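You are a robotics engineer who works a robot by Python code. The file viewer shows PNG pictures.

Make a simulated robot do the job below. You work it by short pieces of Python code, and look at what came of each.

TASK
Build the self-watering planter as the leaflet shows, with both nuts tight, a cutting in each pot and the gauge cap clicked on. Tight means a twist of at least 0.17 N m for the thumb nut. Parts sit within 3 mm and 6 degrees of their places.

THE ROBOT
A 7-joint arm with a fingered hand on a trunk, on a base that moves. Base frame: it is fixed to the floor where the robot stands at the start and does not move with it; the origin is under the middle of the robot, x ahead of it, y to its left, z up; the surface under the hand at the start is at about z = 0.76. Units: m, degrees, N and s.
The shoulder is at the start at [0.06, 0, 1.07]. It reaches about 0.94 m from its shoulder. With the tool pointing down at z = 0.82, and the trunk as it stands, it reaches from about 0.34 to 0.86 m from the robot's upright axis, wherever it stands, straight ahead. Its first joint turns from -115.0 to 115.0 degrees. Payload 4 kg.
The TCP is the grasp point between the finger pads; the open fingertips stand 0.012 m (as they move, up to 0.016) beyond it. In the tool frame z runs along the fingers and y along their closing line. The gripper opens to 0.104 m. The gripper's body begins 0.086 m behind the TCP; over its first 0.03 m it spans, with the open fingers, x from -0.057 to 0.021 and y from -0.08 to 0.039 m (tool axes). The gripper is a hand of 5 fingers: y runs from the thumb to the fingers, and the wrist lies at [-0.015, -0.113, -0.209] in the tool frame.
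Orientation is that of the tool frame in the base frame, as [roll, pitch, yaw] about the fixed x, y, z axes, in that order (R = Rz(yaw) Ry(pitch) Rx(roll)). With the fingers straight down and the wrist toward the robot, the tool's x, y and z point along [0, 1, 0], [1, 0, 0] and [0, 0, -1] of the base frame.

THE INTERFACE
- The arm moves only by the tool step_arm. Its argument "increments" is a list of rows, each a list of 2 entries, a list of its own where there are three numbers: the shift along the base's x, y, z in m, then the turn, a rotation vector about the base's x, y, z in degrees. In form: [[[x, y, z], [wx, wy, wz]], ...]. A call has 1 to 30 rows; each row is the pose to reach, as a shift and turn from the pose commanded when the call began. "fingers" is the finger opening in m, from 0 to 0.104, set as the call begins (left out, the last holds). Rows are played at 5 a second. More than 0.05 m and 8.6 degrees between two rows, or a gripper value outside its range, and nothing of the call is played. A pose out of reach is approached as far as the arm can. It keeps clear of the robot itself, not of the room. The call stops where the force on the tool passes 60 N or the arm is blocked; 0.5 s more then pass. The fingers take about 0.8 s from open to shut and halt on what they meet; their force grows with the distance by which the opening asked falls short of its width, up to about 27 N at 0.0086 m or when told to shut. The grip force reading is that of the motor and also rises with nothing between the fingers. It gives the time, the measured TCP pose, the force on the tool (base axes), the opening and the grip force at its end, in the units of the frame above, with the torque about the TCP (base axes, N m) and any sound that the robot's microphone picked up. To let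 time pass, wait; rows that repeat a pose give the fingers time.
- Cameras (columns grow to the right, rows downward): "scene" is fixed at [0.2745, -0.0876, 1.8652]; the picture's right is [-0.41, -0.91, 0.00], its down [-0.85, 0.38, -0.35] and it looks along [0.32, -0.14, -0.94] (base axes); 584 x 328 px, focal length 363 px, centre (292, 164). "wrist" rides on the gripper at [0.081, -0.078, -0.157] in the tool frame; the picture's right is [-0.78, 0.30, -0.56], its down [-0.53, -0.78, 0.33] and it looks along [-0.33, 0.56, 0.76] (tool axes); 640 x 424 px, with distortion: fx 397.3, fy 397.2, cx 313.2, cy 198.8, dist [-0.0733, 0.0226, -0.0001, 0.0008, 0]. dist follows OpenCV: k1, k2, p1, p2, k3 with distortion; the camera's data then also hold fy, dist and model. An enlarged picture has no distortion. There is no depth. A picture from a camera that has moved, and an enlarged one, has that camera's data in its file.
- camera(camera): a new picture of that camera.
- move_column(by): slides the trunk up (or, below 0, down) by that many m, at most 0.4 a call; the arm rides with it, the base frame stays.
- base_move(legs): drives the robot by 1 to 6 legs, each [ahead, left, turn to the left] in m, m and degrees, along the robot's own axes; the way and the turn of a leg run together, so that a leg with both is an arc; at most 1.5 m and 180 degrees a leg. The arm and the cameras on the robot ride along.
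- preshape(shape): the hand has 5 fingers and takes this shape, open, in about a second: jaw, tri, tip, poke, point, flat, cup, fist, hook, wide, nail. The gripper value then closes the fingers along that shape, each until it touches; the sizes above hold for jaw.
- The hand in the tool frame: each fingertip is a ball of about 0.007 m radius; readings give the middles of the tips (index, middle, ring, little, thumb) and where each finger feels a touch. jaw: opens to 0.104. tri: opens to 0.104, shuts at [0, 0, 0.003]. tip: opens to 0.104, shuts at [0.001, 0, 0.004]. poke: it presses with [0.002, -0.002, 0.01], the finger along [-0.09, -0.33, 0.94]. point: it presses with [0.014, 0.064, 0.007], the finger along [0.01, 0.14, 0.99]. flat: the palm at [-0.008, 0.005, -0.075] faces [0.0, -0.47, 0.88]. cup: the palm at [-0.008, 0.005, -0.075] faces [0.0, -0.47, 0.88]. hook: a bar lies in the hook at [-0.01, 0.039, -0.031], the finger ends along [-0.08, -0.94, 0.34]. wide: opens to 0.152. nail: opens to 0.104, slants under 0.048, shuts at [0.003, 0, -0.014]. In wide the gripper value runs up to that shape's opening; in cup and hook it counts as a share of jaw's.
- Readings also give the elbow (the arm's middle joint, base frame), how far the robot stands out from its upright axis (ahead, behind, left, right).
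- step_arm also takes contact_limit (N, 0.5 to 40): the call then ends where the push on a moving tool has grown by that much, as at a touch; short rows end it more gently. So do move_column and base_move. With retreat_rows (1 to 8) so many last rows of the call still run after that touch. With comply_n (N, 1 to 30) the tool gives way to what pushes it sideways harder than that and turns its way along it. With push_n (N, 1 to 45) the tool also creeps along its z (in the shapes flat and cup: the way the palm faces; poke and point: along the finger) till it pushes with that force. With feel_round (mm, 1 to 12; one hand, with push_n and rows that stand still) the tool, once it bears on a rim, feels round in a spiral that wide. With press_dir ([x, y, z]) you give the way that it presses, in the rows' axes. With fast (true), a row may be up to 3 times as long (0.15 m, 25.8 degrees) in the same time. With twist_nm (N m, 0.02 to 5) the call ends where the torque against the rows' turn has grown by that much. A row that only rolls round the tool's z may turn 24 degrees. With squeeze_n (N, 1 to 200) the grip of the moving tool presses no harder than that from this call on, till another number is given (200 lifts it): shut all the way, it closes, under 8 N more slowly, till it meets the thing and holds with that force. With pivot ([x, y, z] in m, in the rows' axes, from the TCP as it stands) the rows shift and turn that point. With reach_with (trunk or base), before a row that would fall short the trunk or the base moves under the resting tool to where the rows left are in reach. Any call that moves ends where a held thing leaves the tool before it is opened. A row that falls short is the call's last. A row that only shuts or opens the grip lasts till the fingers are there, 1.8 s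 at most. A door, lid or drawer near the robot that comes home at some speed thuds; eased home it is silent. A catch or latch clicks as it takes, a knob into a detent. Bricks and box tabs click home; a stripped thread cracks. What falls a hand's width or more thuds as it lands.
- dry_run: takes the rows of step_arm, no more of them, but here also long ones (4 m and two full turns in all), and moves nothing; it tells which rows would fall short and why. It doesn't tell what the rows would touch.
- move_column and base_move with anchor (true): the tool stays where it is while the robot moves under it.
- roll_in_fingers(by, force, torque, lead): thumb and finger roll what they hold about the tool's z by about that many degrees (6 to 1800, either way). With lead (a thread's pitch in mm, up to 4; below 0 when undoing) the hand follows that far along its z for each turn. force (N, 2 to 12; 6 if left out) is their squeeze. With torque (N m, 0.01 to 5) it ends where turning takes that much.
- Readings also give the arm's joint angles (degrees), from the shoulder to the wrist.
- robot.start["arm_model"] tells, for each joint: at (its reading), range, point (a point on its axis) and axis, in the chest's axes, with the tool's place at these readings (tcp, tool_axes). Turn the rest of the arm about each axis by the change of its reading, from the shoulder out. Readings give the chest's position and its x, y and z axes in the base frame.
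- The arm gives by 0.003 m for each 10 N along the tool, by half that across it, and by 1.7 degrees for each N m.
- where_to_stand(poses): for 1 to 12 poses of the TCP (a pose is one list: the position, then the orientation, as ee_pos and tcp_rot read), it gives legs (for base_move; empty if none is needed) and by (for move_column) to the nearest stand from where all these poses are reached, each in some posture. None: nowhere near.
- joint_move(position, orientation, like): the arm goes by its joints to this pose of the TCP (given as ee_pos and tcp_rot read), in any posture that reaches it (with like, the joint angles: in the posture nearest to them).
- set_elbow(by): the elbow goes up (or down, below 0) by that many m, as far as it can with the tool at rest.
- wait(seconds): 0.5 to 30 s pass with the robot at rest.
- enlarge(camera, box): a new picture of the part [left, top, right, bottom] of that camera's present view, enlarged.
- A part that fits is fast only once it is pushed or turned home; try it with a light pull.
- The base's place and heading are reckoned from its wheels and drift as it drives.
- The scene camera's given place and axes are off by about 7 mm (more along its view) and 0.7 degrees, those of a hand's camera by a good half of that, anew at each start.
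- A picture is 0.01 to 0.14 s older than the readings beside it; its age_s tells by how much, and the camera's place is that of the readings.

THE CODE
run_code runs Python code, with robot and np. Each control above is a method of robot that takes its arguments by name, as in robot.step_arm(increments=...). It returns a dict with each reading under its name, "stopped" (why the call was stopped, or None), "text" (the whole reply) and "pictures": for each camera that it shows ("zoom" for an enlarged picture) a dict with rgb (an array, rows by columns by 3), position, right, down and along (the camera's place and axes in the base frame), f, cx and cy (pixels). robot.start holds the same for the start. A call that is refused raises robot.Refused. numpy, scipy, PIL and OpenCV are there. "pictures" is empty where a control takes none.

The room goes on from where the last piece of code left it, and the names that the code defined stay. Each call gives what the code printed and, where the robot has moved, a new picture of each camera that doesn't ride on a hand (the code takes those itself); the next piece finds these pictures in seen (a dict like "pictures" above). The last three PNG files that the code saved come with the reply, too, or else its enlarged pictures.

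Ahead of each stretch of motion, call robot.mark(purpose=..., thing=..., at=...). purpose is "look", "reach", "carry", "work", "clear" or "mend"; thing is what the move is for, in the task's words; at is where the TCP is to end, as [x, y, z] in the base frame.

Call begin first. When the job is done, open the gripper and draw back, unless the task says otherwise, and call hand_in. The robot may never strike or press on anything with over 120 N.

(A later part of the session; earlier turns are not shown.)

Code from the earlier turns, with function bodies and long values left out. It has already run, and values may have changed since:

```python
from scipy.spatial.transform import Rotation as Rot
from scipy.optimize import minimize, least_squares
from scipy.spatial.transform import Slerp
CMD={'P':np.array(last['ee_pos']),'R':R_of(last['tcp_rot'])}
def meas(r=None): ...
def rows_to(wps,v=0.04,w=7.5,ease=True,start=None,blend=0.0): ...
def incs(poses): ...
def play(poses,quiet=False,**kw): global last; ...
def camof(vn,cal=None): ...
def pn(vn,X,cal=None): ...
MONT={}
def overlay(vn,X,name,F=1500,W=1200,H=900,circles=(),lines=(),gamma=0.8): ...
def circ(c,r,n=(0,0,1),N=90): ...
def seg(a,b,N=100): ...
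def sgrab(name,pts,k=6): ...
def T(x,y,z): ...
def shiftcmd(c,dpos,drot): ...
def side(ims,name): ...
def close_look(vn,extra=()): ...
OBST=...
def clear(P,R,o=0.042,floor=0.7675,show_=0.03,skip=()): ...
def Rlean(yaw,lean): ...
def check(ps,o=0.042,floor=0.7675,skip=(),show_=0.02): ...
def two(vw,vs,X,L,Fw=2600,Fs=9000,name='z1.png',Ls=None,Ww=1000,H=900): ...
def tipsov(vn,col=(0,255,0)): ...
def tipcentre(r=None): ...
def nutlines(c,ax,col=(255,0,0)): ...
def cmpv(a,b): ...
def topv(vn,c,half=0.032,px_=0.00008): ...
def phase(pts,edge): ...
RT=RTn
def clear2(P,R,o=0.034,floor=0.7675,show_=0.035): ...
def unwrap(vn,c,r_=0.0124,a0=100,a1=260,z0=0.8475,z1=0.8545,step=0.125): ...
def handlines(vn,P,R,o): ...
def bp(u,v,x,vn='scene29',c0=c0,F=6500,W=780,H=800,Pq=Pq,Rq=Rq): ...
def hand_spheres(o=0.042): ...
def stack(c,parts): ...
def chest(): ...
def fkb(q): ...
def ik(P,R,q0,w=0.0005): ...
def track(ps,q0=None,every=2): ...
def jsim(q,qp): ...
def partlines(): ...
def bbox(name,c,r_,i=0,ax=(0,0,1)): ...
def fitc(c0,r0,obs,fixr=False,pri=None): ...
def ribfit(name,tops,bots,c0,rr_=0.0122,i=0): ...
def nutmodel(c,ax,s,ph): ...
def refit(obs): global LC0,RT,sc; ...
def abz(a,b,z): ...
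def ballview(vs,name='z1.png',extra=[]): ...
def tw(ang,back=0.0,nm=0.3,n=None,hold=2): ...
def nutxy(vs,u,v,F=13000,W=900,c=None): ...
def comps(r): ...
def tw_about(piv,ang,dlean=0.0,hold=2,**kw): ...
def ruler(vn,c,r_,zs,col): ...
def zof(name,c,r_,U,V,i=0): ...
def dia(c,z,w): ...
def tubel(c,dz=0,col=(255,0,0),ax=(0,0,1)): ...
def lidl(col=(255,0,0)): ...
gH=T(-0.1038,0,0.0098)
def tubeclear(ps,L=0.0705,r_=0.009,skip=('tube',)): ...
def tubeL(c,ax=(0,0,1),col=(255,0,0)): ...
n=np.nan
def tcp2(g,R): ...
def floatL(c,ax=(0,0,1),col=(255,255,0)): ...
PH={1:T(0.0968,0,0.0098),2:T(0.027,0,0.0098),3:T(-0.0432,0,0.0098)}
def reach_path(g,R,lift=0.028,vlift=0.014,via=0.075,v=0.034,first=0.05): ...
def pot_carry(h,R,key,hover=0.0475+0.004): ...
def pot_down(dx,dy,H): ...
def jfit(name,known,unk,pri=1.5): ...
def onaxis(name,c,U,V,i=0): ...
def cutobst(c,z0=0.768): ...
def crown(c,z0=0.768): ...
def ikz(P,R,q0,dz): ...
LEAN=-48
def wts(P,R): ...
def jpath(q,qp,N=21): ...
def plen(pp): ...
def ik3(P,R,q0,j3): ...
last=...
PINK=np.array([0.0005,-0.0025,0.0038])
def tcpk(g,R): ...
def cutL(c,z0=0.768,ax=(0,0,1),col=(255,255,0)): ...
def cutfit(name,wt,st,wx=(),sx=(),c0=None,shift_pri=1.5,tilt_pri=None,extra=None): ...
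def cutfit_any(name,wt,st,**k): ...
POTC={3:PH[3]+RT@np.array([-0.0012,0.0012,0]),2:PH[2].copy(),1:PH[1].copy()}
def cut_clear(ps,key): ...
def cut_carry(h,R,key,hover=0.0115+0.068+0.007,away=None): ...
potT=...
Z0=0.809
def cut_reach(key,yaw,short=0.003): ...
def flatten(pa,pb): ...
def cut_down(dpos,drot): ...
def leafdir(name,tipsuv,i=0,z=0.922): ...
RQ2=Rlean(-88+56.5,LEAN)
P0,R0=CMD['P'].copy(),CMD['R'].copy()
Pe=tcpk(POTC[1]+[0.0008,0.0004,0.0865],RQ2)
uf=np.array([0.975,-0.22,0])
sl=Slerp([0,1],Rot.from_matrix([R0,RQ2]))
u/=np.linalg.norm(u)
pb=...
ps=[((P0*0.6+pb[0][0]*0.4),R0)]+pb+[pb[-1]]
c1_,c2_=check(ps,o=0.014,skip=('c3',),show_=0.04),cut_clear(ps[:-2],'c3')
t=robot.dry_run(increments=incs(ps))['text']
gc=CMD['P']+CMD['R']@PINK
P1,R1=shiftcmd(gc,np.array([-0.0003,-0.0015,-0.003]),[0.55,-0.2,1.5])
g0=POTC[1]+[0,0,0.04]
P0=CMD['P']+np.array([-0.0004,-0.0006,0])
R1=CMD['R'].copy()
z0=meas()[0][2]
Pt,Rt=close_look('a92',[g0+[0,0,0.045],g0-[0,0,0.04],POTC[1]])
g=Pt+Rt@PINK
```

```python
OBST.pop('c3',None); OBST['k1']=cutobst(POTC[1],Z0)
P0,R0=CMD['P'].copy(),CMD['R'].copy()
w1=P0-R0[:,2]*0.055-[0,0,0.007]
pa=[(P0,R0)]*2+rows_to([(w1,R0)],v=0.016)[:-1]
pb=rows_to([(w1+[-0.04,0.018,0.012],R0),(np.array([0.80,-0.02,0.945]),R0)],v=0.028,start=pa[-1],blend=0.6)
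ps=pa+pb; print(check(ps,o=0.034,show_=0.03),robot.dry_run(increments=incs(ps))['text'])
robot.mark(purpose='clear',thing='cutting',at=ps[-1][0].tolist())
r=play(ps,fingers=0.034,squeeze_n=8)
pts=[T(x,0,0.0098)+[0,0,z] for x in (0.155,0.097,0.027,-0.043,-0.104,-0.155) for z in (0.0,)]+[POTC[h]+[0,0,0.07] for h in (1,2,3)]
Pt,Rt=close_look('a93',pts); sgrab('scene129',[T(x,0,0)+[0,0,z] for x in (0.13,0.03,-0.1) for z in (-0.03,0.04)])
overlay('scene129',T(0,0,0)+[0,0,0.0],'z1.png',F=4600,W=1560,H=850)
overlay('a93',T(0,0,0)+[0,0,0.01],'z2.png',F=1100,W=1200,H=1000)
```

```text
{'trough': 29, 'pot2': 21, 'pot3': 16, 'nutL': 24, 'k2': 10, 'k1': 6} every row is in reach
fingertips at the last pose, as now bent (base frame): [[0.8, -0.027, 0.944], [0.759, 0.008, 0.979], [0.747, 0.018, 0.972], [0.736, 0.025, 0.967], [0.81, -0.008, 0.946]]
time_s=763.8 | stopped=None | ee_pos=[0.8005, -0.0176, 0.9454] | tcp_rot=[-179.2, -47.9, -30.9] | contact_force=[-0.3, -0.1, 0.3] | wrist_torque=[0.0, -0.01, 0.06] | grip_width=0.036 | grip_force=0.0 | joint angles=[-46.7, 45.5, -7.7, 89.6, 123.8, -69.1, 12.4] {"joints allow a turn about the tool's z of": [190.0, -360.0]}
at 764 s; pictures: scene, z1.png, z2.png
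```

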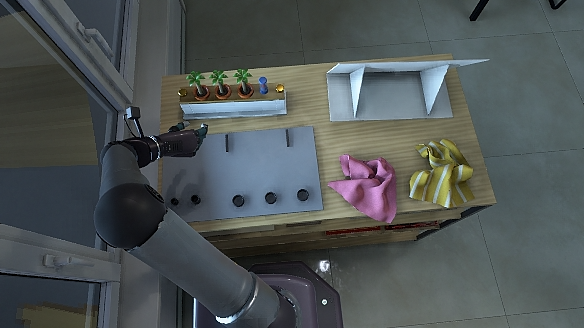

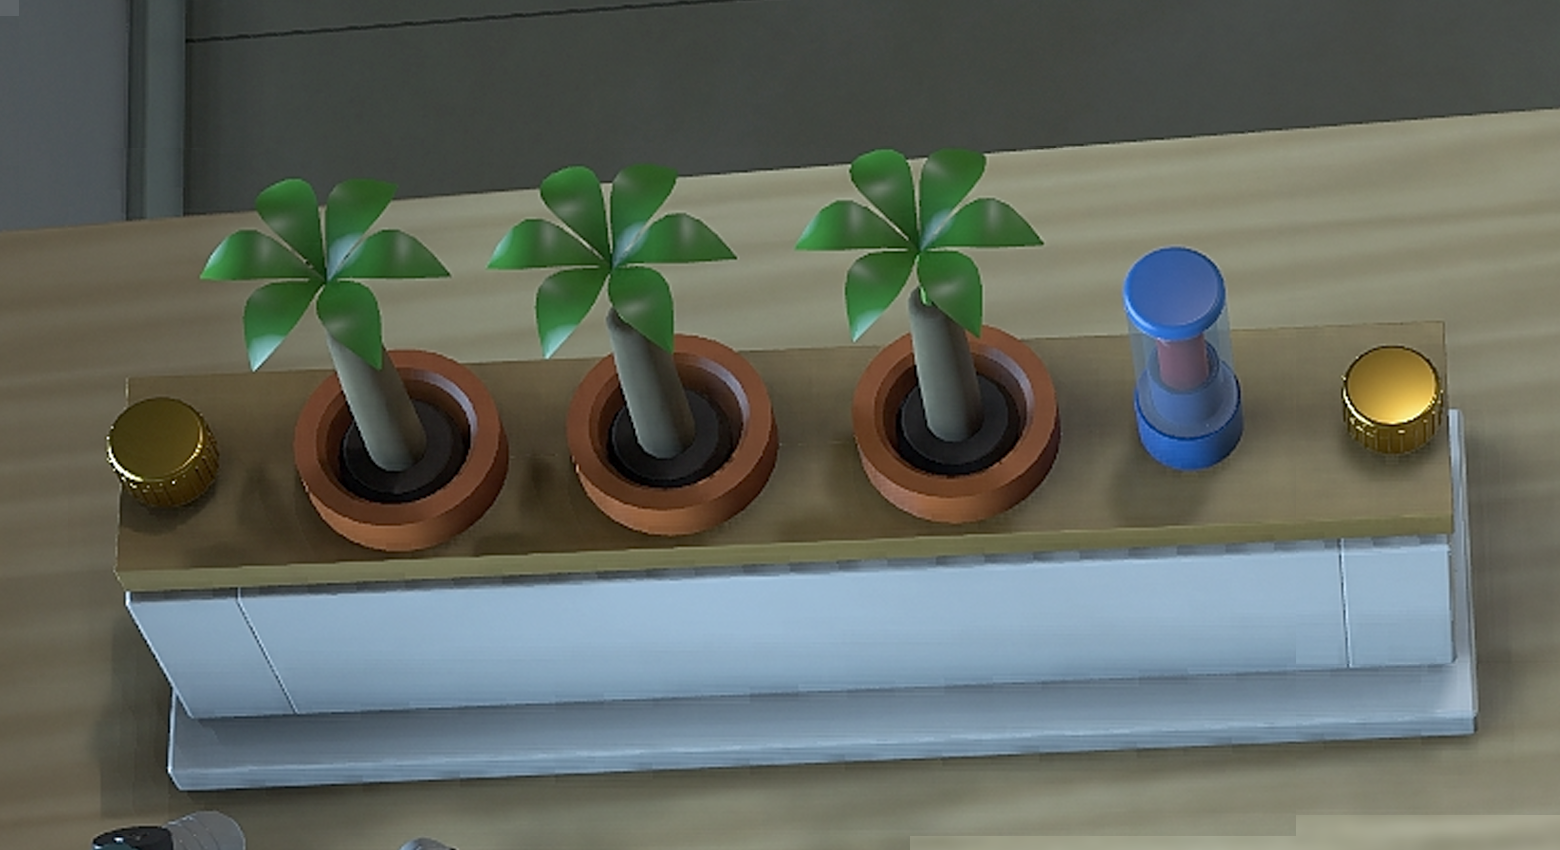

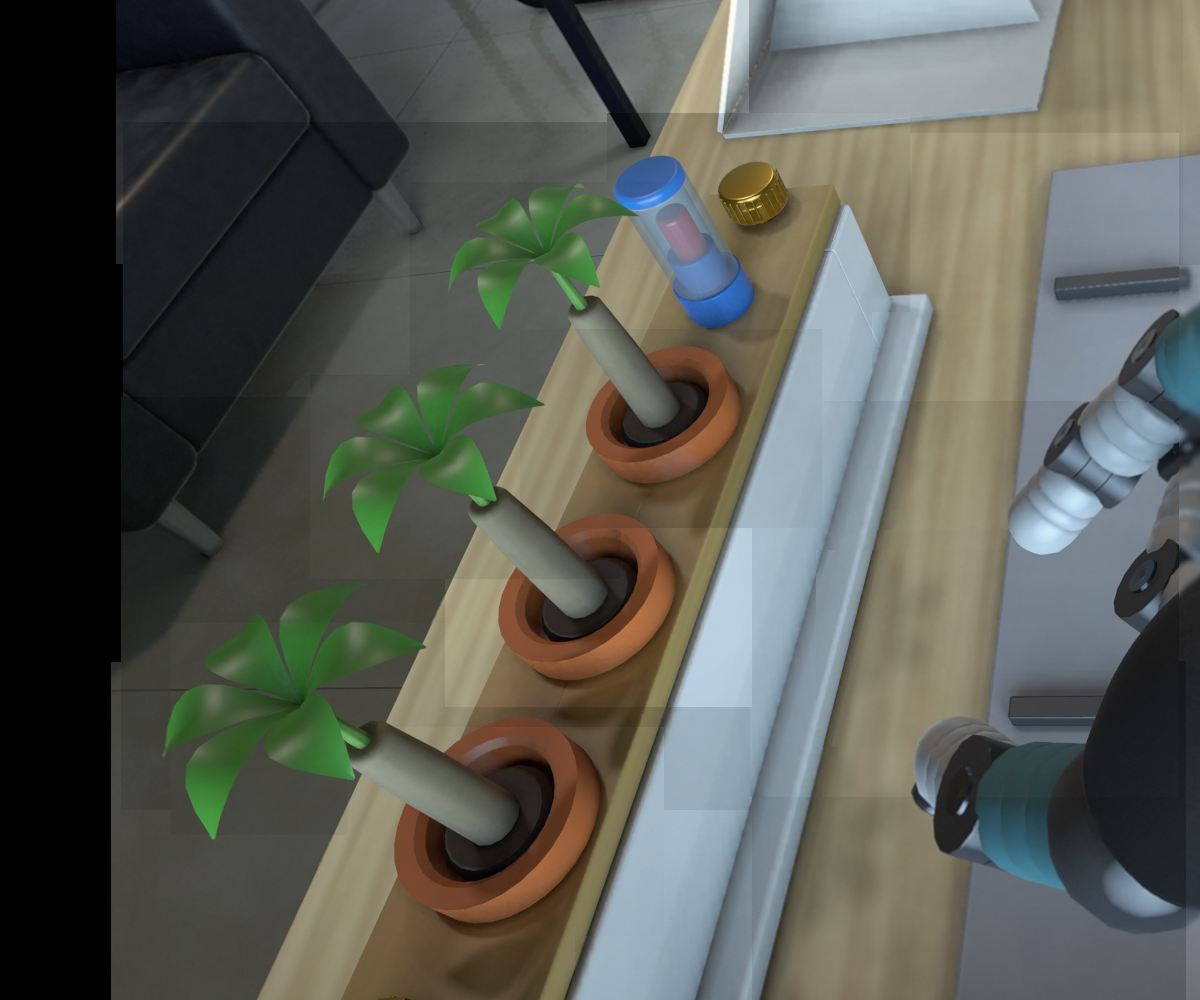

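```python
Y=(255,255,0);Rr=(255,0,0)
L=[]
for h in (1,2,3): L+=potT(PH[h])[:1]+[(circ(np.r_[PH[h][:2],Z0+0.039],0.0132,N=150),Y),(circ(np.r_[PH[h][:2],Z0+0.114],0.0015),Y),(circ(np.r_[PH[h][:2],Z0+0.113],0.0301,N=200),Y)]
for x in (0.1557,-0.1557): L+=[(circ(np.r_[T(x,0,0)[:2],0.8575],0.0112,N=150),Rr)]
L+=[(circ(gH,0.0135,N=150),Rr),(circ(np.r_[gH[:2],0.9015],0.0126,N=150),Rr)]
cs=[T(a*0.1696,b*0.0288,0.0098) for a,b in ((1,1),(1,-1),(-1,-1),(-1,1))]
L+=[(seg(cs[i],cs[(i+1)%4],300 if i%2 else 60),(0,255,0)) for i in range(4)]
overlay('scene129',T(0.087,0,-0.02),'z1.png',F=8800,W=1560,H=1000,lines=L)
overlay('scene129',T(-0.087,0,-0.02),'z2.png',F=8800,W=1560,H=1000,lines=L)
```

```text
at 764 s; pictures: z1.png, z2.png
```

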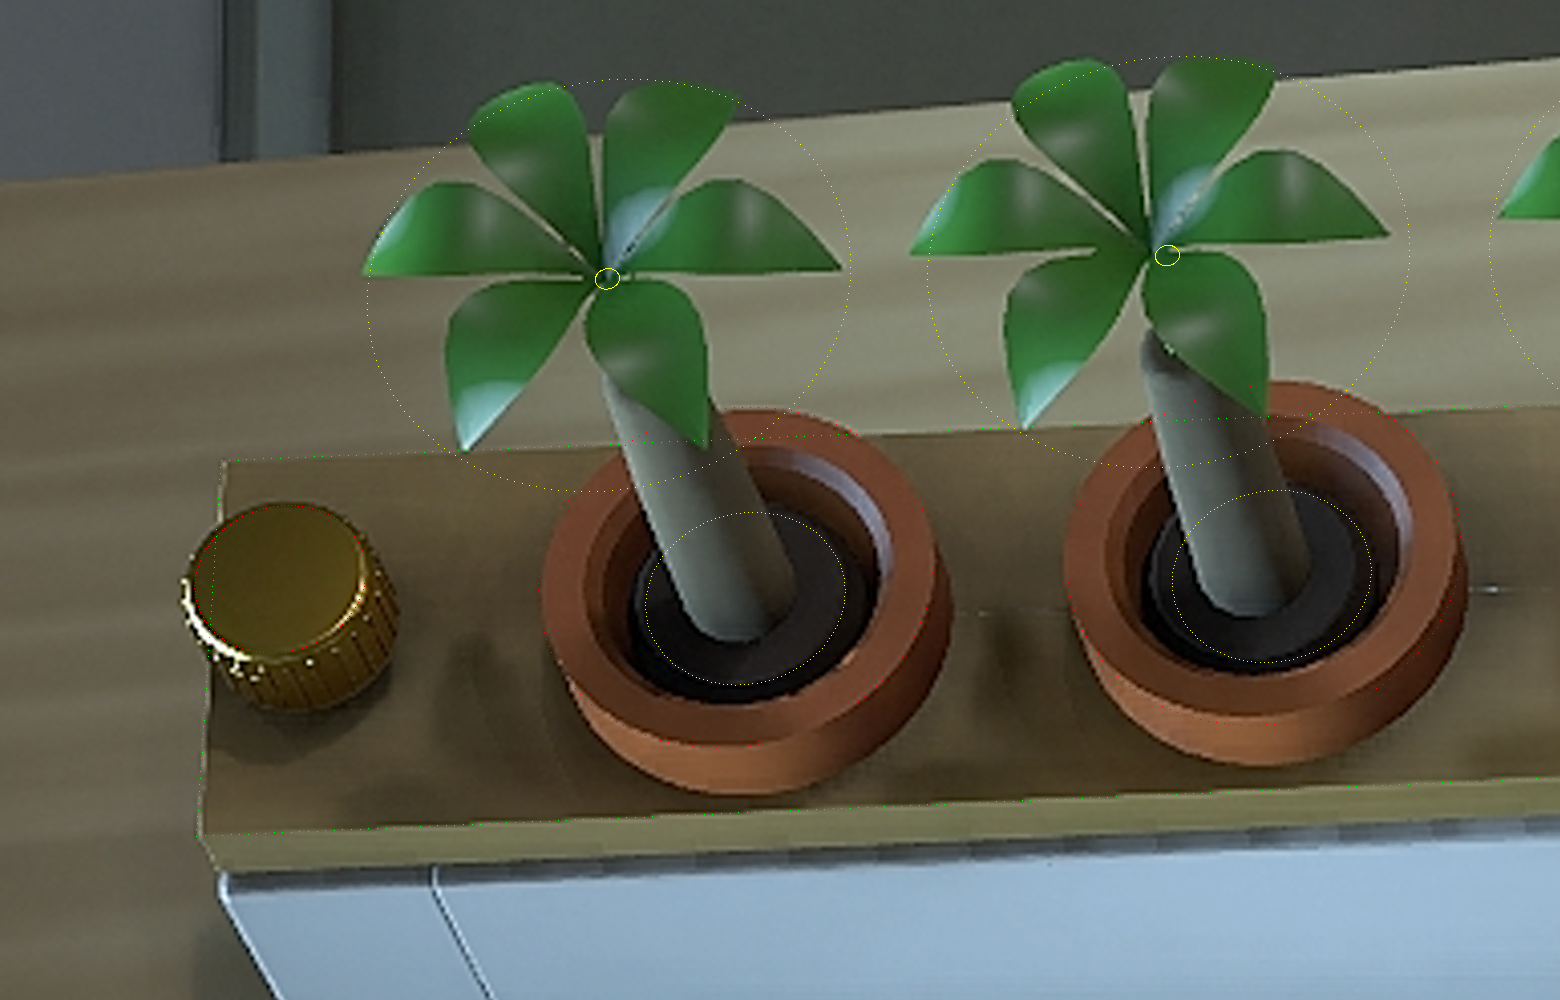

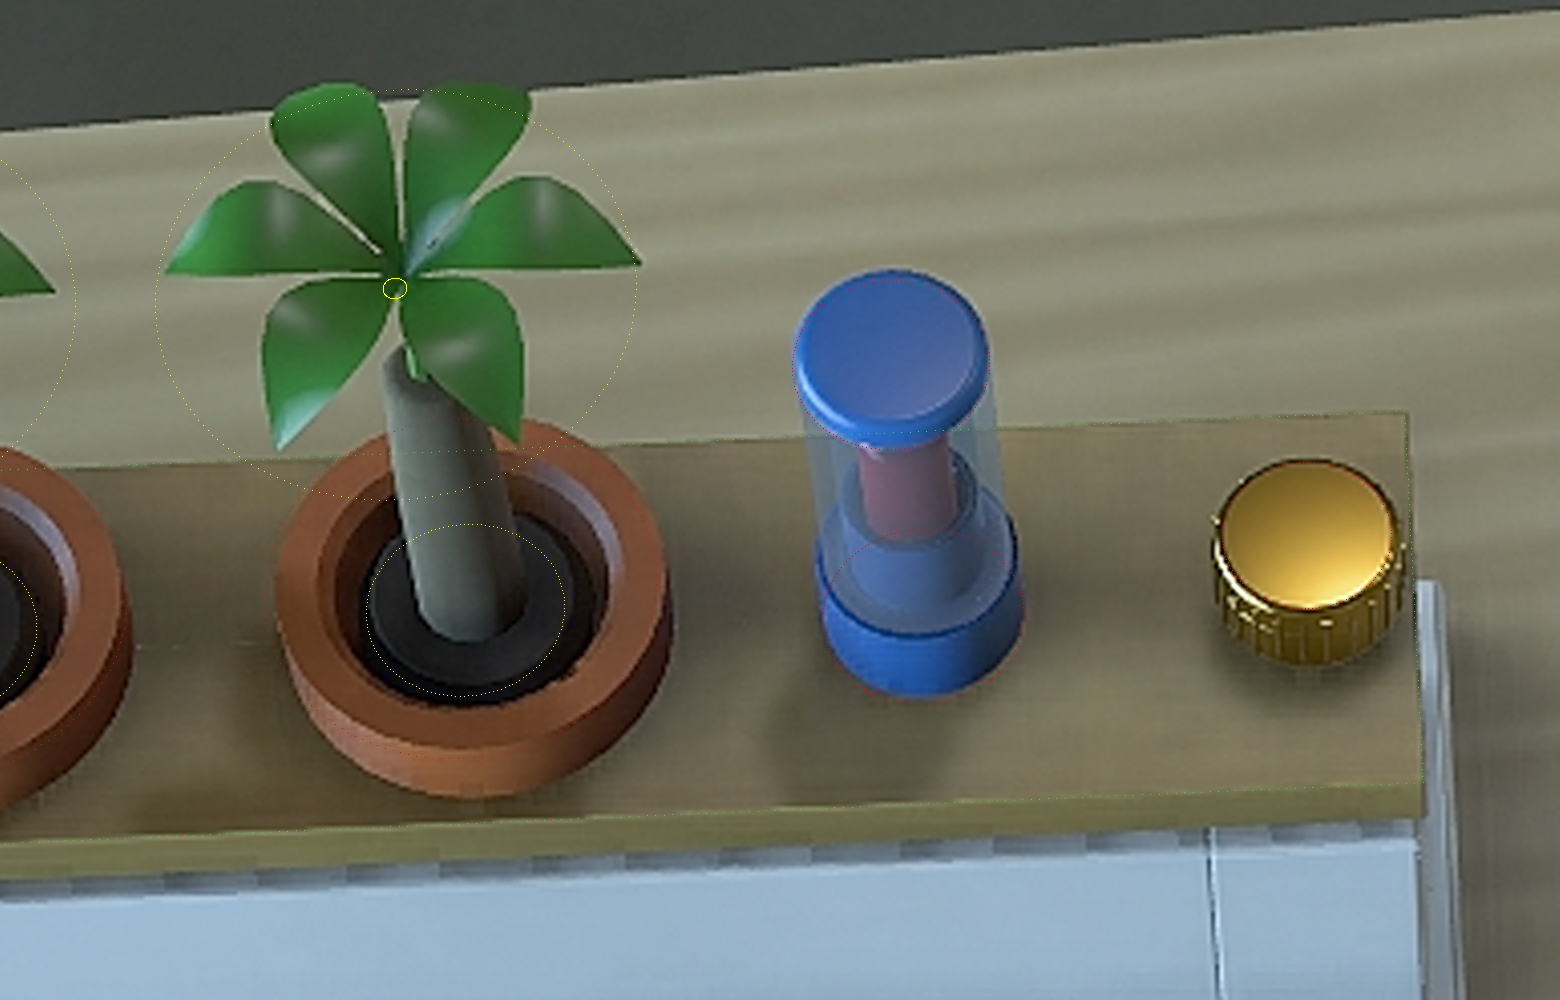

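```python
sgrab('scene130',[PH[h]+[0,0,z] for h in (1,3,2) for z in (0.08,0.01)])
ims=[overlay('scene130',PH[h]+[0,0,0.01],None,F=10000,W=520,H=480,gamma=0.55) for h in (1,2,3)]
side(ims,'z1.png'); MONT['z1.png']=[('scene130',None,pn('scene130',PH[h]+[0,0,0.01]),10000,260+520*i,240) for i,h in enumerate((1,2,3))]
ims=[overlay('a93',PH[h]+[0,0,0.01],None,F=F_,W=520,H=520,gamma=0.55) for h,F_ in ((1,2300),(2,2700),(3,3100))]
side(ims,'z2.png'); MONT['z2.png']=[('a93',None,pn('a93',PH[h]+[0,0,0.01]),F_,260+520*i,260) for i,(h,F_) in enumerate(((1,2300),(2,2700),(3,3100)))]
```

```text
at 764 s; pictures: z1.png, z2.png
```

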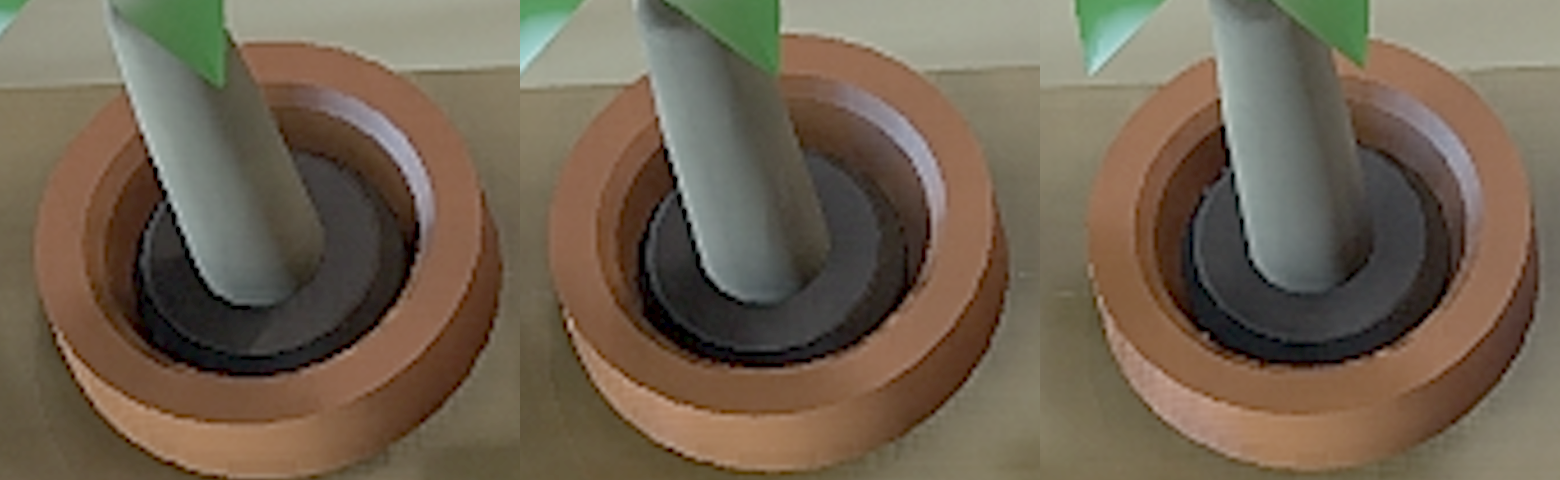

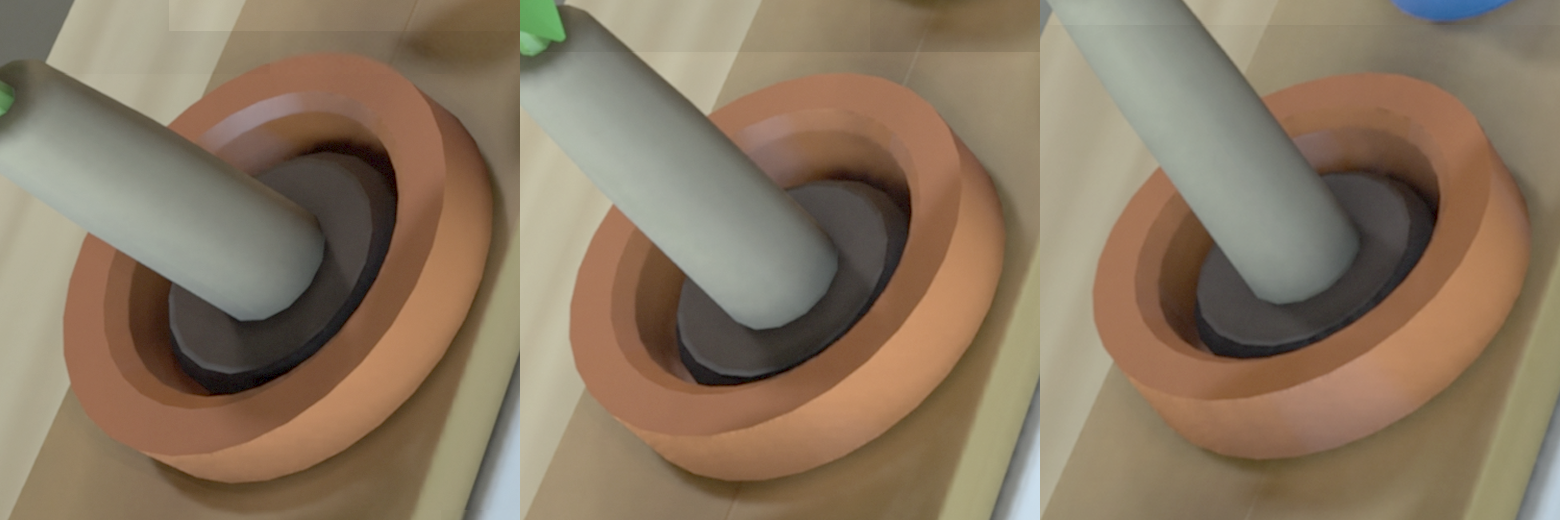

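```python
SR={1:(35,483,41,421),2:(549,995,33,420),3:(1088,1532,n,413)}; SP={1:(145,379,n,352),2:(650,879,n,350),3:(1194,1425,n,340)}
WR={1:(63,445,54,454),2:(570,960,73,436),3:(1093,1491,73,399)}; WP={1:(170,374,166,372),2:(679,887,191,375),3:(1197,1410,173,344)}
def rs(name,i,c,r_,b):
    vn=MONT[name][i][0]; s_=np.linalg.norm(camof(vn)[0]-c)/MONT[name][i][3]*1000
    return list(np.nan_to_num((bbox(name,c,r_,i)-np.array(b,float))*s_))
def f(x):
    out=[]; t=x[16:19]
    for i,h in enumerate((1,2,3)):
        cr=np.r_[PH[h][:2]+x[4*i:4*i+2],x[12]]; cp=np.r_[PH[h][:2]+x[4*i+2:4*i+4],x[13]]
        out+=rs('z1.png',i,cr,x[14],SR[h])+rs('z1.png',i,cp,x[15],SP[h])+rs('z2.png',i,cr+t,x[14],WR[h])+rs('z2.png',i,cp+t,x[15],WP[h])
    return out+[(x[12]-0.8535)*3000]+list(t*100)
s=least_squares(f,np.r_[np.zeros(12),0.8535,0.848,0.026,0.013,0,0,0],x_scale=0.001); x=s.x
for i,h in enumerate((1,2,3)):
    a=RT[:2,:2].T@x[4*i:4*i+2]*1000; b=RT[:2,:2].T@x[4*i+2:4*i+4]*1000
    print(h,'pot (left,far)',a.round(1),round(np.linalg.norm(a),1),'cutting',b.round(1),round(np.linalg.norm(b),1),'in its pot',round(np.linalg.norm(b-a),1))
print(x[12:16].round(4),(x[16:]*1000).round(1),'rms',np.sqrt(np.mean(s.fun**2)).round(2))
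```

```text
1 pot (left,far) [-0.4  0.2] 0.5 cutting [0.6 0.4] 0.8 in its pot 1.1
2 pot (left,far) [0.6 1.1] 1.3 cutting [2.5 0.9] 2.7 in its pot 1.9
3 pot (left,far) [-1.4  1.3] 1.9 cutting [-0.9  2.1] 2.3 in its pot 0.9
[0.8535 0.8484 0.0258 0.0136] [-1.5  0.   1.9] rms 0.22
at 764 s; pictures: none, as the robot has not moved
```

```python
CK={h:PH[h][:2]+x[4*i+2:4*i+4] for i,h in enumerate((1,2,3))}; CP={h:PH[h][:2]+x[4*i:4*i+2] for i,h in enumerate((1,2,3))}
Z0=0.8094
for h in (1,2,3): OBST['k%d'%h]=cutobst(CK[h],Z0)
for lean in (-48,-54,-60):
  for yaw in (-27,-23,-19):
    for zz in (0.872,0.877):
        R=Rlean(yaw,lean); g=np.r_[CK[2],zz]
        bk=-R[:,2].copy(); bk[2]*=0.6
        pp=[(tcpk(g+bk*d,R),R) for d in np.linspace(0,0.07,8)]
        print(lean,yaw,zz,check(pp,o=0.03,show_=0.025),'closed',clear(tcpk(g+[0,0,0.002],R),R,0.008,show_=0.02,skip=('k2',)))
```

```text
-48 -27 0.872 {'trough': 23, 'pot1': 21, 'pot2': 10, 'pot3': 20, 'k3': 16, 'k2': 5, 'k1': 7} closed {'pot2': 12, 'k3': 18, 'k1': 9}
-48 -27 0.877 {'pot1': 24, 'pot2': 15, 'pot3': 23, 'k3': 13, 'k2': 5, 'k1': 4} closed {'pot2': 17, 'k3': 15, 'k1': 7}
-48 -23 0.872 {'trough': 23, 'pot1': 21, 'pot2': 10, 'pot3': 20, 'k3': 13, 'k2': 5, 'k1': 10} closed {'pot2': 12, 'k3': 15, 'k1': 12}
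-48 -23 0.877 {'pot1': 24, 'pot2': 15, 'pot3': 23, 'k3': 10, 'k2': 5, 'k1': 7} closed {'pot2': 17, 'k3': 13, 'k1': 10}
-48 -19 0.872 {'trough': 23, 'pot1': 21, 'pot2': 10, 'pot3': 20, 'k3': 10, 'k2': 5, 'k1': 13} closed {'pot2': 12, 'k3': 12, 'k1': 15}
-48 -19 0.877 {'pot1': 24, 'pot2': 15, 'pot3': 23, 'k3': 7, 'k2': 5, 'k1': 11} closed {'pot2': 17, 'k3': 9, 'k1': 14}
-54 -27 0.872 {'trough': 23, 'pot1': 21, 'pot2': 10, 'pot3': 19, 'k3': 20, 'k2': 5, 'k1': 12} closed {'pot2': 12, 'k1': 13}
-54 -27 0.877 {'pot1': 24, 'pot2': 15, 'pot3': 23, 'k3': 17, 'k2': 5, 'k1': 9} closed {'pot2': 17, 'k3': 18, 'k1': 11}
-54 -23 0.872 {'trough': 23, 'pot1': 21, 'pot2': 10, 'pot3': 19, 'k3': 17, 'k2': 5, 'k1': 15} closed {'pot2': 12, 'k3': 18, 'k1': 17}
-54 -23 0.877 {'pot1': 24, 'pot2': 15, 'pot3': 23, 'k3': 14, 'k2': 5, 'k1': 12} closed {'pot2': 17, 'k3': 16, 'k1': 14}
-54 -19 0.872 {'trough': 23, 'pot1': 21, 'pot2': 10, 'pot3': 20, 'k3': 14, 'k2': 5, 'k1': 18} closed {'pot2': 12, 'k3': 15, 'k1': 20}
-54 -19 0.877 {'pot1': 24, 'pot2': 15, 'pot3': 23, 'k3': 11, 'k2': 5, 'k1': 15} closed {'pot2': 17, 'k3': 13, 'k1': 17}
-60 -27 0.872 {'trough': 23, 'pot1': 21, 'pot2': 10, 'pot3': 19, 'k3': 24, 'k2': 5, 'k1': 17} closed {'pot2': 12, 'k1': 18}
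-60 -27 0.877 {'pot1': 24, 'pot2': 15, 'pot3': 23, 'k3': 20, 'k2': 5, 'k1': 13} closed {'pot2': 17, 'k1': 15}
-60 -23 0.872 {'trough': 22, 'pot1': 21, 'pot2': 10, 'pot3': 19, 'k3': 22, 'k2': 5, 'k1': 20} closed {'pot2': 12}
-60 -23 0.877 {'pot1': 24, 'pot2': 15, 'pot3': 23, 'k3': 18, 'k2': 5, 'k1': 17} closed {'pot2': 17, 'k3': 19, 'k1': 18}
-60 -19 0.872 {'trough': 21, 'pot1': 21, 'pot2': 10, 'pot3': 19, 'k3': 19, 'k2': 5, 'k1': 23} closed {'pot2': 12, 'k3': 20}
-60 -19 0.877 {'pot1': 24, 'pot2': 15, 'pot3': 23, 'k3': 15, 'k2': 5, 'k1': 19} closed {'pot2': 17, 'k3': 17}
at 764 s; pictures: none, as the robot has not moved
```

```python
RK=Rlean(-23,-55); gK=np.r_[CK[2],0.872]; bk=-RK[:,2].copy(); bk[2]*=0.6
PINK=np.array([0.0005,-0.003,0.0038])
pb=rows_to([(tcpk(gK+bk*0.085+[0,0.003,0.003],RK),RK),(tcpk(gK+bk*0.04,RK),RK),(tcpk(gK+bk*0.002,RK),RK)],v=0.02,w=4,blend=0.8)
pb=pb[:-1]+[((pb[-2][0]+2*pb[-1][0])/3,RK),pb[-1],pb[-1]]
cc=check(pb,o=0.034,show_=0.03); t=robot.dry_run(increments=incs(pb))['text']; print(len(pb),cc,t)
if 'every row is in reach' in t and min(cc.values())>=5:
    robot.mark(purpose='mend',thing='middle cutting',at=tcpk(gK,RK).tolist())
    r=play(pb[:-5],quiet=True) if False else play(pb)
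    Pt,Rt=close_look('a94',[gK,gK+[0,0,0.045],gK-[0,0,0.03]]); sgrab('scene131',[gK])
    two('a94','scene131',gK+[0,0,0.005],cutL(CK[2],Z0)+tipsov('a94')+potT(CP[2])[:1],Fw=1600,Fs=6500)
    g=Pt+Rt@PINK; print(g,(gK-g)*1000,last['fingertips'])
```

```text
13 {'k2': 7, 'pot2': 11, 'k3': 18, 'k1': 16, 'trough': 24, 'pot1': 20, 'pot3': 19} every row is in reach
fingertips at the last pose, as now bent (base frame): [[0.925, -0.154, 0.874], [0.893, -0.11, 0.896], [0.878, -0.1, 0.888], [0.869, -0.095, 0.882], [0.943, -0.108, 0.874]]
time_s=766.7 | stopped=None | ee_pos=[0.9298, -0.1299, 0.8762] | tcp_rot=[-179.7, -55.1, -23.2] | contact_force=[0.5, -0.4, 0.3] | wrist_torque=[0.0, 0.02, -0.02] | grip_width=0.036 | grip_force=0.0 | joint angles=[-35.1, 64.1, -14.9, 72.2, 111.5, -51.5, 13.4] {"joints allow a turn about the tool's z of": [240.0, -290.0]}
[ 0.9319 -0.1299  0.8744] [ 4.8897 -0.2536 -2.4334] [[0.0001, 0.0243, 0.0046], [-0.0081, -0.0037, -0.0473], [-0.0251, -0.0073, -0.0566], [-0.0364, -0.0077, -0.0617], [0.0004, -0.0247, 0.0033]]
at 767 s; pictures: scene, z1.png
```

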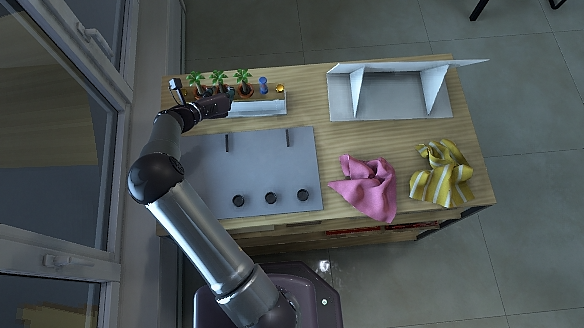

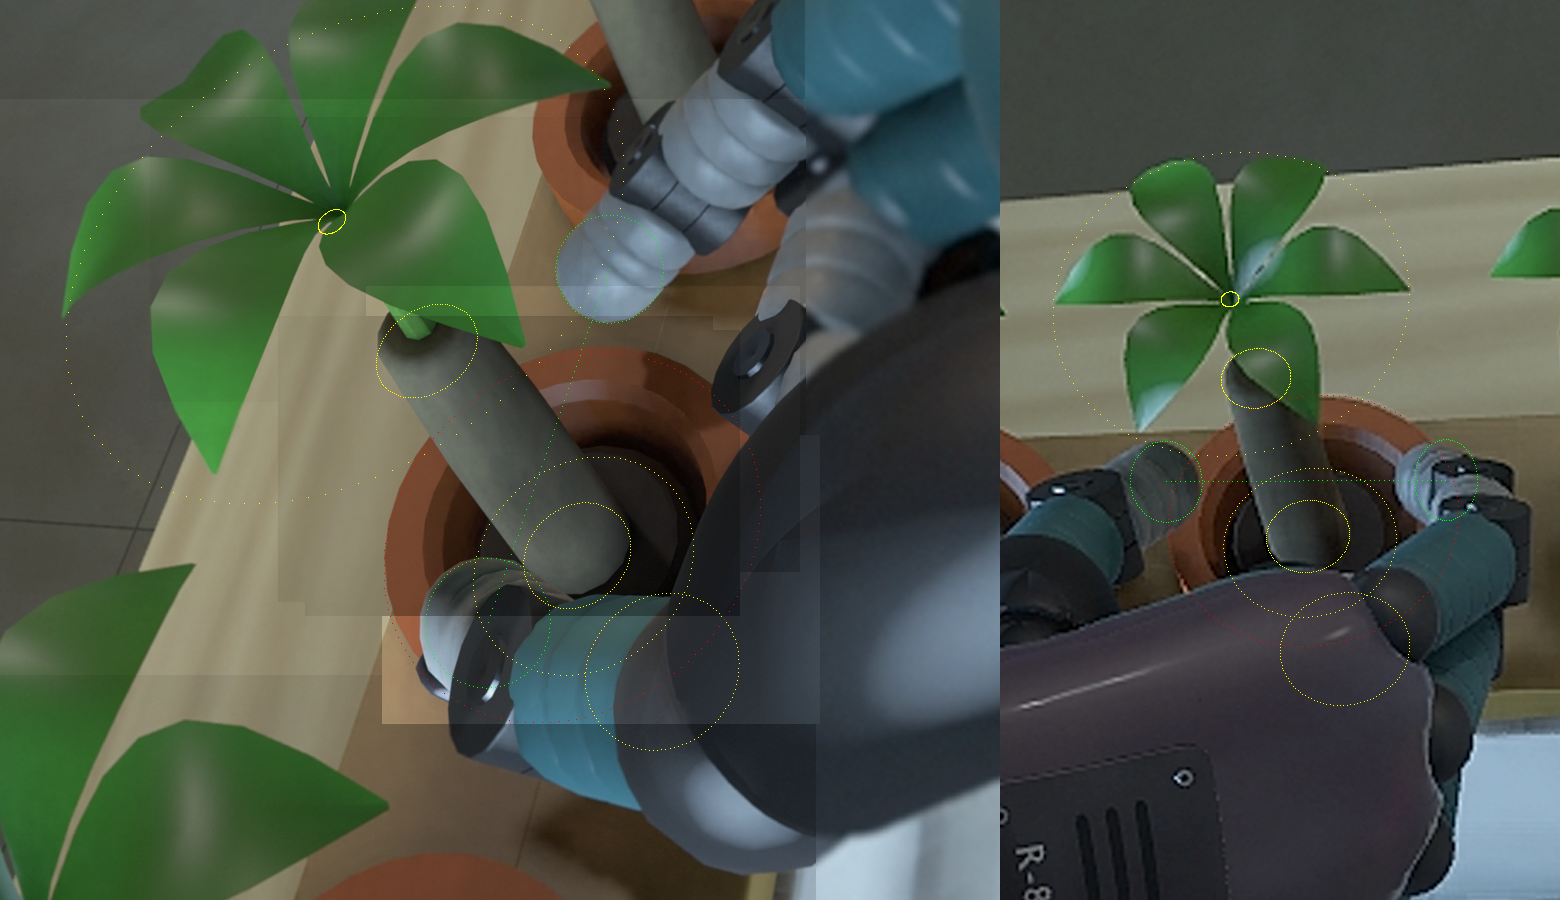

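```python
yb=RK[:,1]; fw=np.cross([0,0,1],yb)
P1=CMD['P']+fw*0.0043-yb*0.0006+[0,0,-0.0012]
r=play([(P1,RK),(P1,RK)],quiet=True)
r=play([(P1,RK)]*2,fingers=0,squeeze_n=8)
Pt,Rt=close_look('a95',[gK,gK+[0,0,0.045],gK-[0,0,0.03]]); sgrab('scene132',[gK])
two('a95','scene132',gK+[0,0,0.005],cutL(CK[2],Z0)+tipsov('a95')+potT(CP[2])[:1],Fw=1600,Fs=6500)
g=Pt+Rt@PINK; print(g,(gK-g)*1000,last['fingertips'])
```

```text
time_s=769.8 | stopped=None | ee_pos=[0.9342, -0.1318, 0.8746] | tcp_rot=[-179.7, -55.1, -23.2] | contact_force=[-0.2, -0.1, 0.0] | wrist_torque=[-0.02, 0.02, 0.0] | grip_width=0.0129 | grip_force=8.1 | joint angles=[-34.6, 64.8, -14.7, 71.0, 111.6, -51.6, 12.9] {'mean force': [0.14, -0.15, 0.09], 'touch': [[0.0016, 0.0084, 0.0037], None, None, None, [-0.0003, -0.0035, 0.0033]], "joints allow a turn about the tool's z of": [240.0, -290.0]}
[ 0.938  -0.1322  0.8726] [-1.1805  2.0865 -0.6244] [[0.0009, 0.0135, 0.0021], [-0.0078, -0.0041, -0.0554], [-0.0244, -0.0063, -0.0635], [-0.0354, -0.0074, -0.0689], [0.0001, -0.0105, 0.0018]]
at 770 s; pictures: scene, z1.png
```

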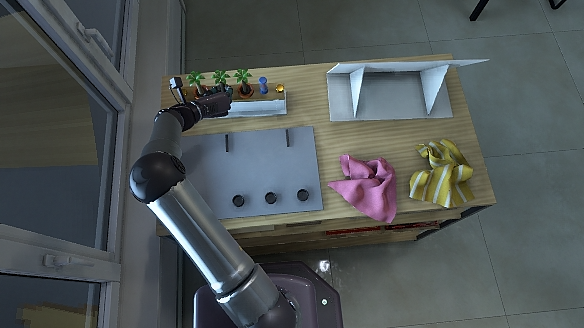

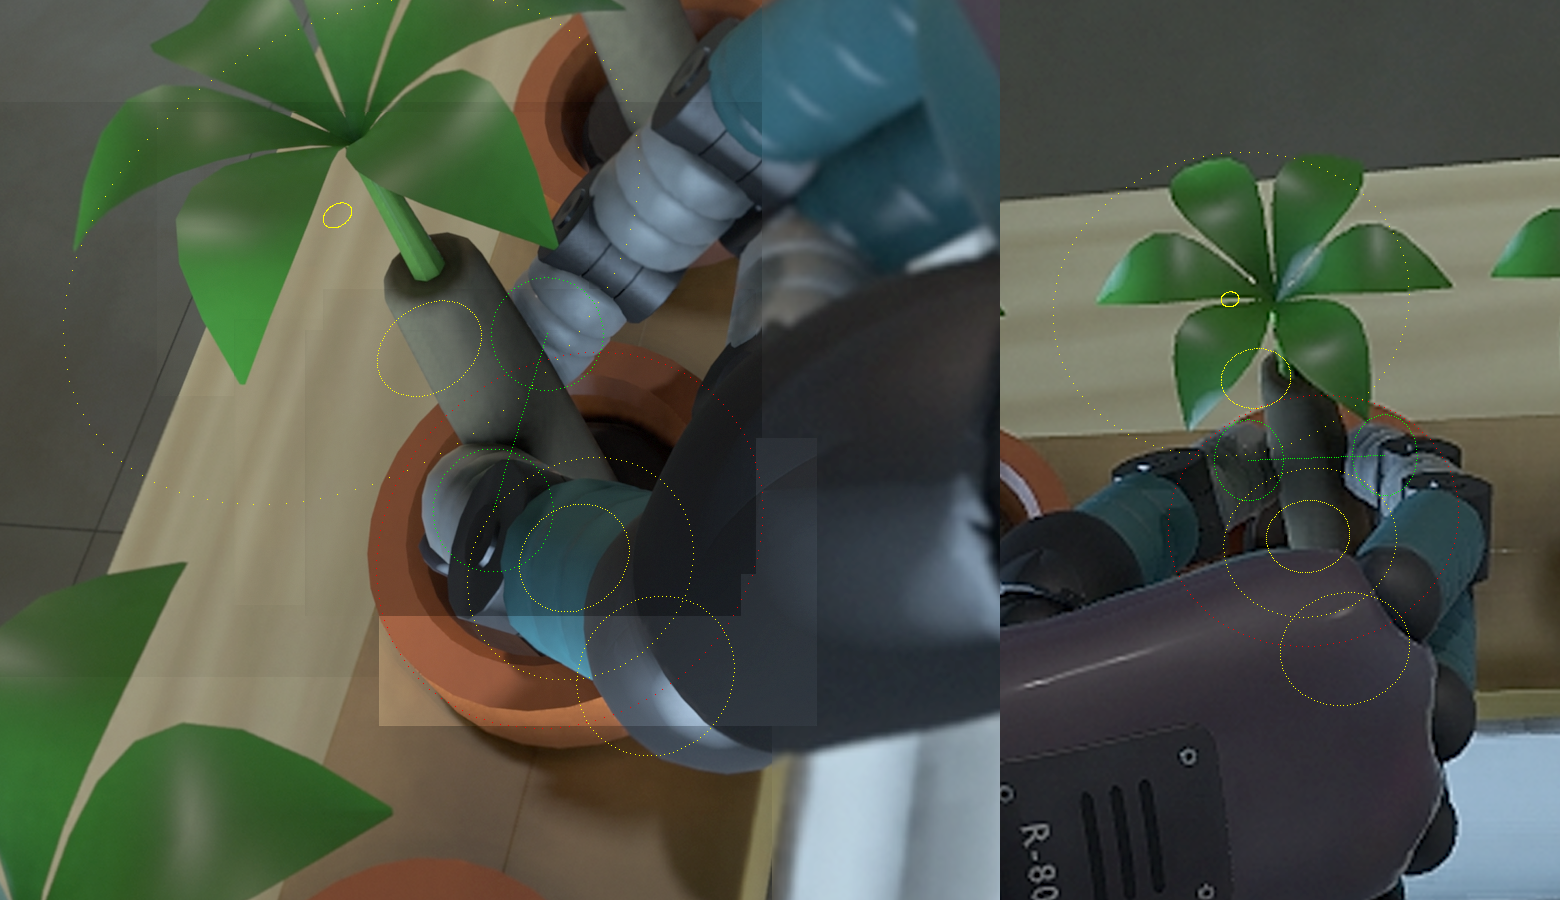

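```python
a_far=RT[:,1].copy(); a_left=RT[:,0].copy()
piv=np.r_[CK[2],Z0+0.038]-a_left*0.0025
P1,R1=shiftcmd(piv,-a_far*0.0008+np.array([0,0,0.002]),-3.75*a_far)
print(clear(P1,R1,0.014,skip=('k2',)),clear(P1-[0,0,0.003],R1,0.032,skip=('k2',)))
sl=Slerp([0,1],Rot.from_matrix([CMD['R'],R1])); P0=CMD['P'].copy()
robot.mark(purpose='mend',thing='middle cutting',at=P1.tolist())
r=play([(P0*0.7+P1*0.3+[0,0,0.0012],sl(0.3).as_matrix()),(P0*0.3+P1*0.7+[0,0,0.0006],sl(0.7).as_matrix()),(P1,R1),(P1,R1)],contact_limit=3)
Pt,Rt=close_look('a96',[gK,gK+[0,0,0.045],gK-[0,0,0.03]]); sgrab('scene133',[gK])
two('a96','scene133',gK+[0,0,0.005],cutL(PH[2],Z0+0.0025)+potT(CP[2])[:1],Fw=1600,Fs=6500)
g=Pt+Rt@PINK; print(g,last['fingertips'])
```

```text
{'trough': 24, 'pot1': 30, 'pot2': 11, 'pot3': 23, 'k3': 19, 'k1': 16} {'trough': 20, 'pot1': 21, 'pot2': 7, 'pot3': 15, 'k3': 18, 'k1': 16}
time_s=770.8 | stopped=None | ee_pos=[0.9351, -0.1299, 0.8765] | tcp_rot=[174.0, -55.2, -18.1] | contact_force=[-0.5, 0.1, -0.6] | wrist_torque=[0.02, -0.01, -0.01] | grip_width=0.0129 | grip_force=8.6 | joint angles=[-35.5, 66.1, -15.2, 69.6, 111.1, -54.4, 11.5] {'touch': [[0.0009, 0.0084, 0.0029], None, None, None, [0.0004, -0.0035, 0.0033]], "joints allow a turn about the tool's z of": [260.0, -300.0]}
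[ 0.9379 -0.1293  0.8745] [[0.0009, 0.0135, 0.0021], [-0.0079, -0.002, -0.0584], [-0.025, -0.0043, -0.0654], [-0.0371, -0.006, -0.0705], [0.0001, -0.0105, 0.0018]]
at 771 s; pictures: scene, z1.png
```

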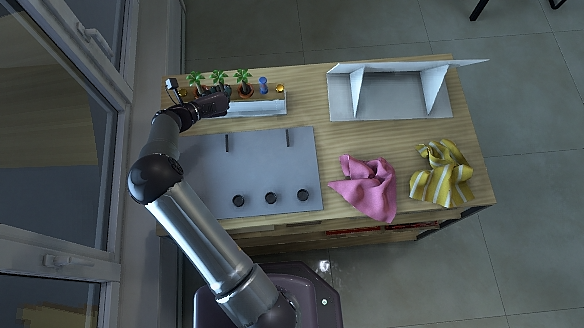

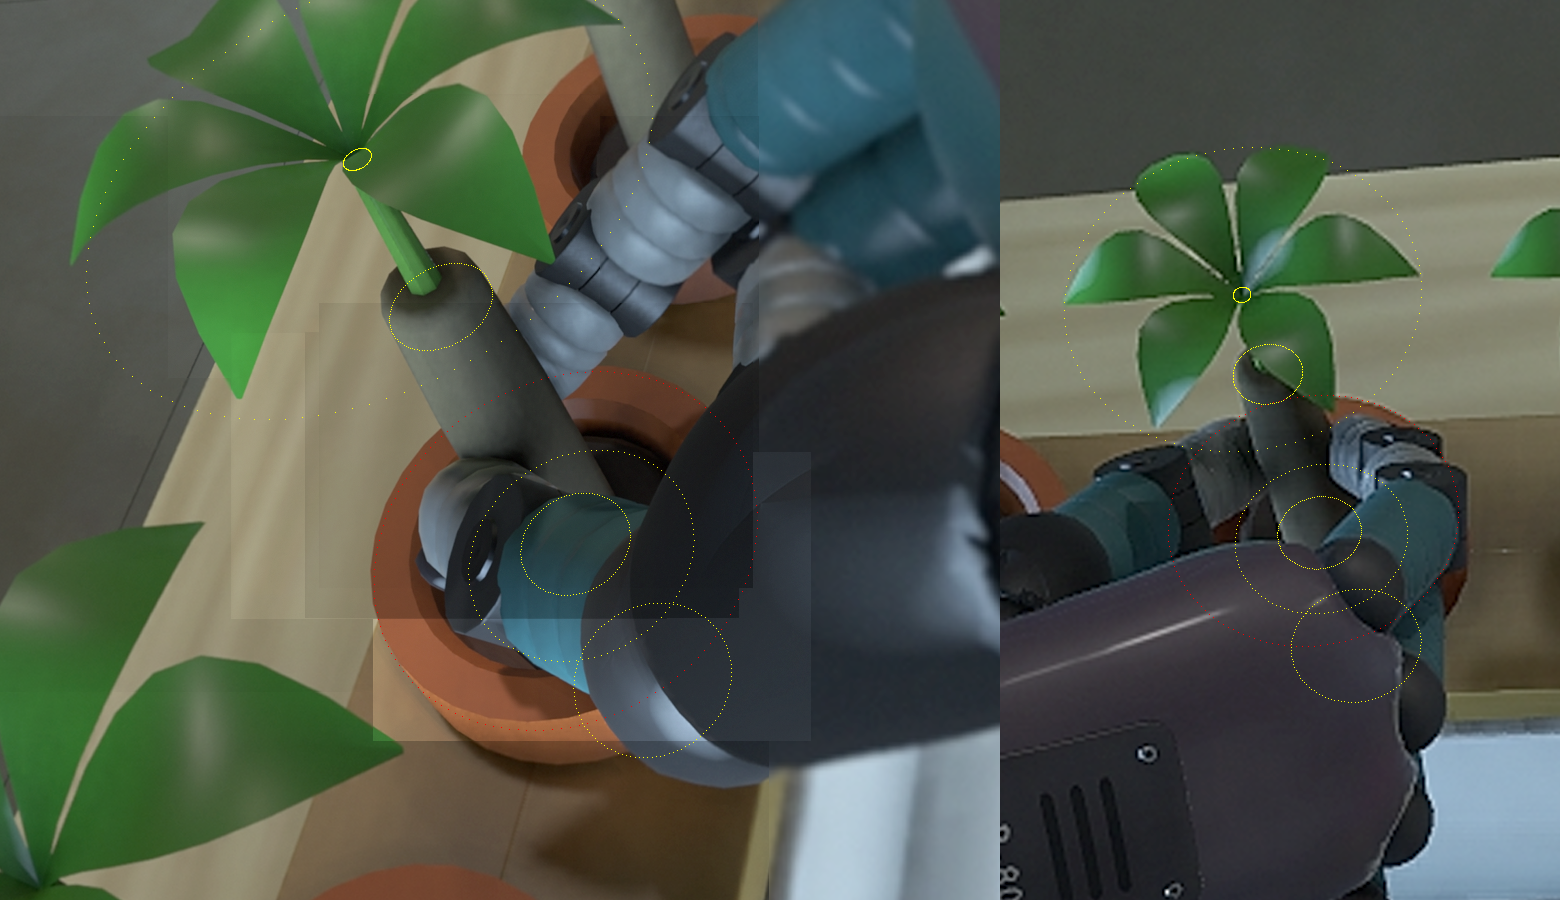

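```python
gc=np.r_[PH[2][:2],0.874]; z0=meas()[0][2]
P1,R1=shiftcmd(gc,-a_far*0.0005+np.array([0,0,-0.0008]),[0,0,-2.0])
r=play([(P1,R1)]+[(P1-[0,0,d],R1) for d in (0.001,0.002,0.003,0.004,0.004)],contact_limit=1.8)
print('went',z0-meas()[0][2])
Pt,Rt=close_look('a97',[gK,gK+[0,0,0.045],gK-[0,0,0.03]]); sgrab('scene134',[gK])
two('a97','scene134',gK+[0,0,0.005],cutL(PH[2],Z0)+potT(CP[2])[:1],Fw=1600,Fs=6500)
g=Pt+Rt@PINK; print(g,last['fingertips'])
```

```text
time_s=772.2 | stopped=None | ee_pos=[0.934, -0.1292, 0.8733] | tcp_rot=[173.9, -55.0, -20.1] | contact_force=[-0.3, -0.5, 1.4] | wrist_torque=[0.0, 0.0, 0.0] | grip_width=0.013 | grip_force=8.4 | joint angles=[-35.3, 67.3, -14.4, 67.4, 112.8, -57.1, 10.8] {'touch': [[0.0004, 0.0093, 0.0028], None, None, None, [0.0005, -0.0034, 0.0028]], "joints allow a turn about the tool's z of": [280.0, -300.0]}
went 0.0031999999999999806
[ 0.9378 -0.1287  0.871 ] [[0.0009, 0.0135, 0.0021], [-0.0079, -0.002, -0.0584], [-0.025, -0.0043, -0.0654], [-0.0371, -0.006, -0.0705], [0.0001, -0.0105, 0.0018]]
at 772 s; pictures: scene, z1.png
```

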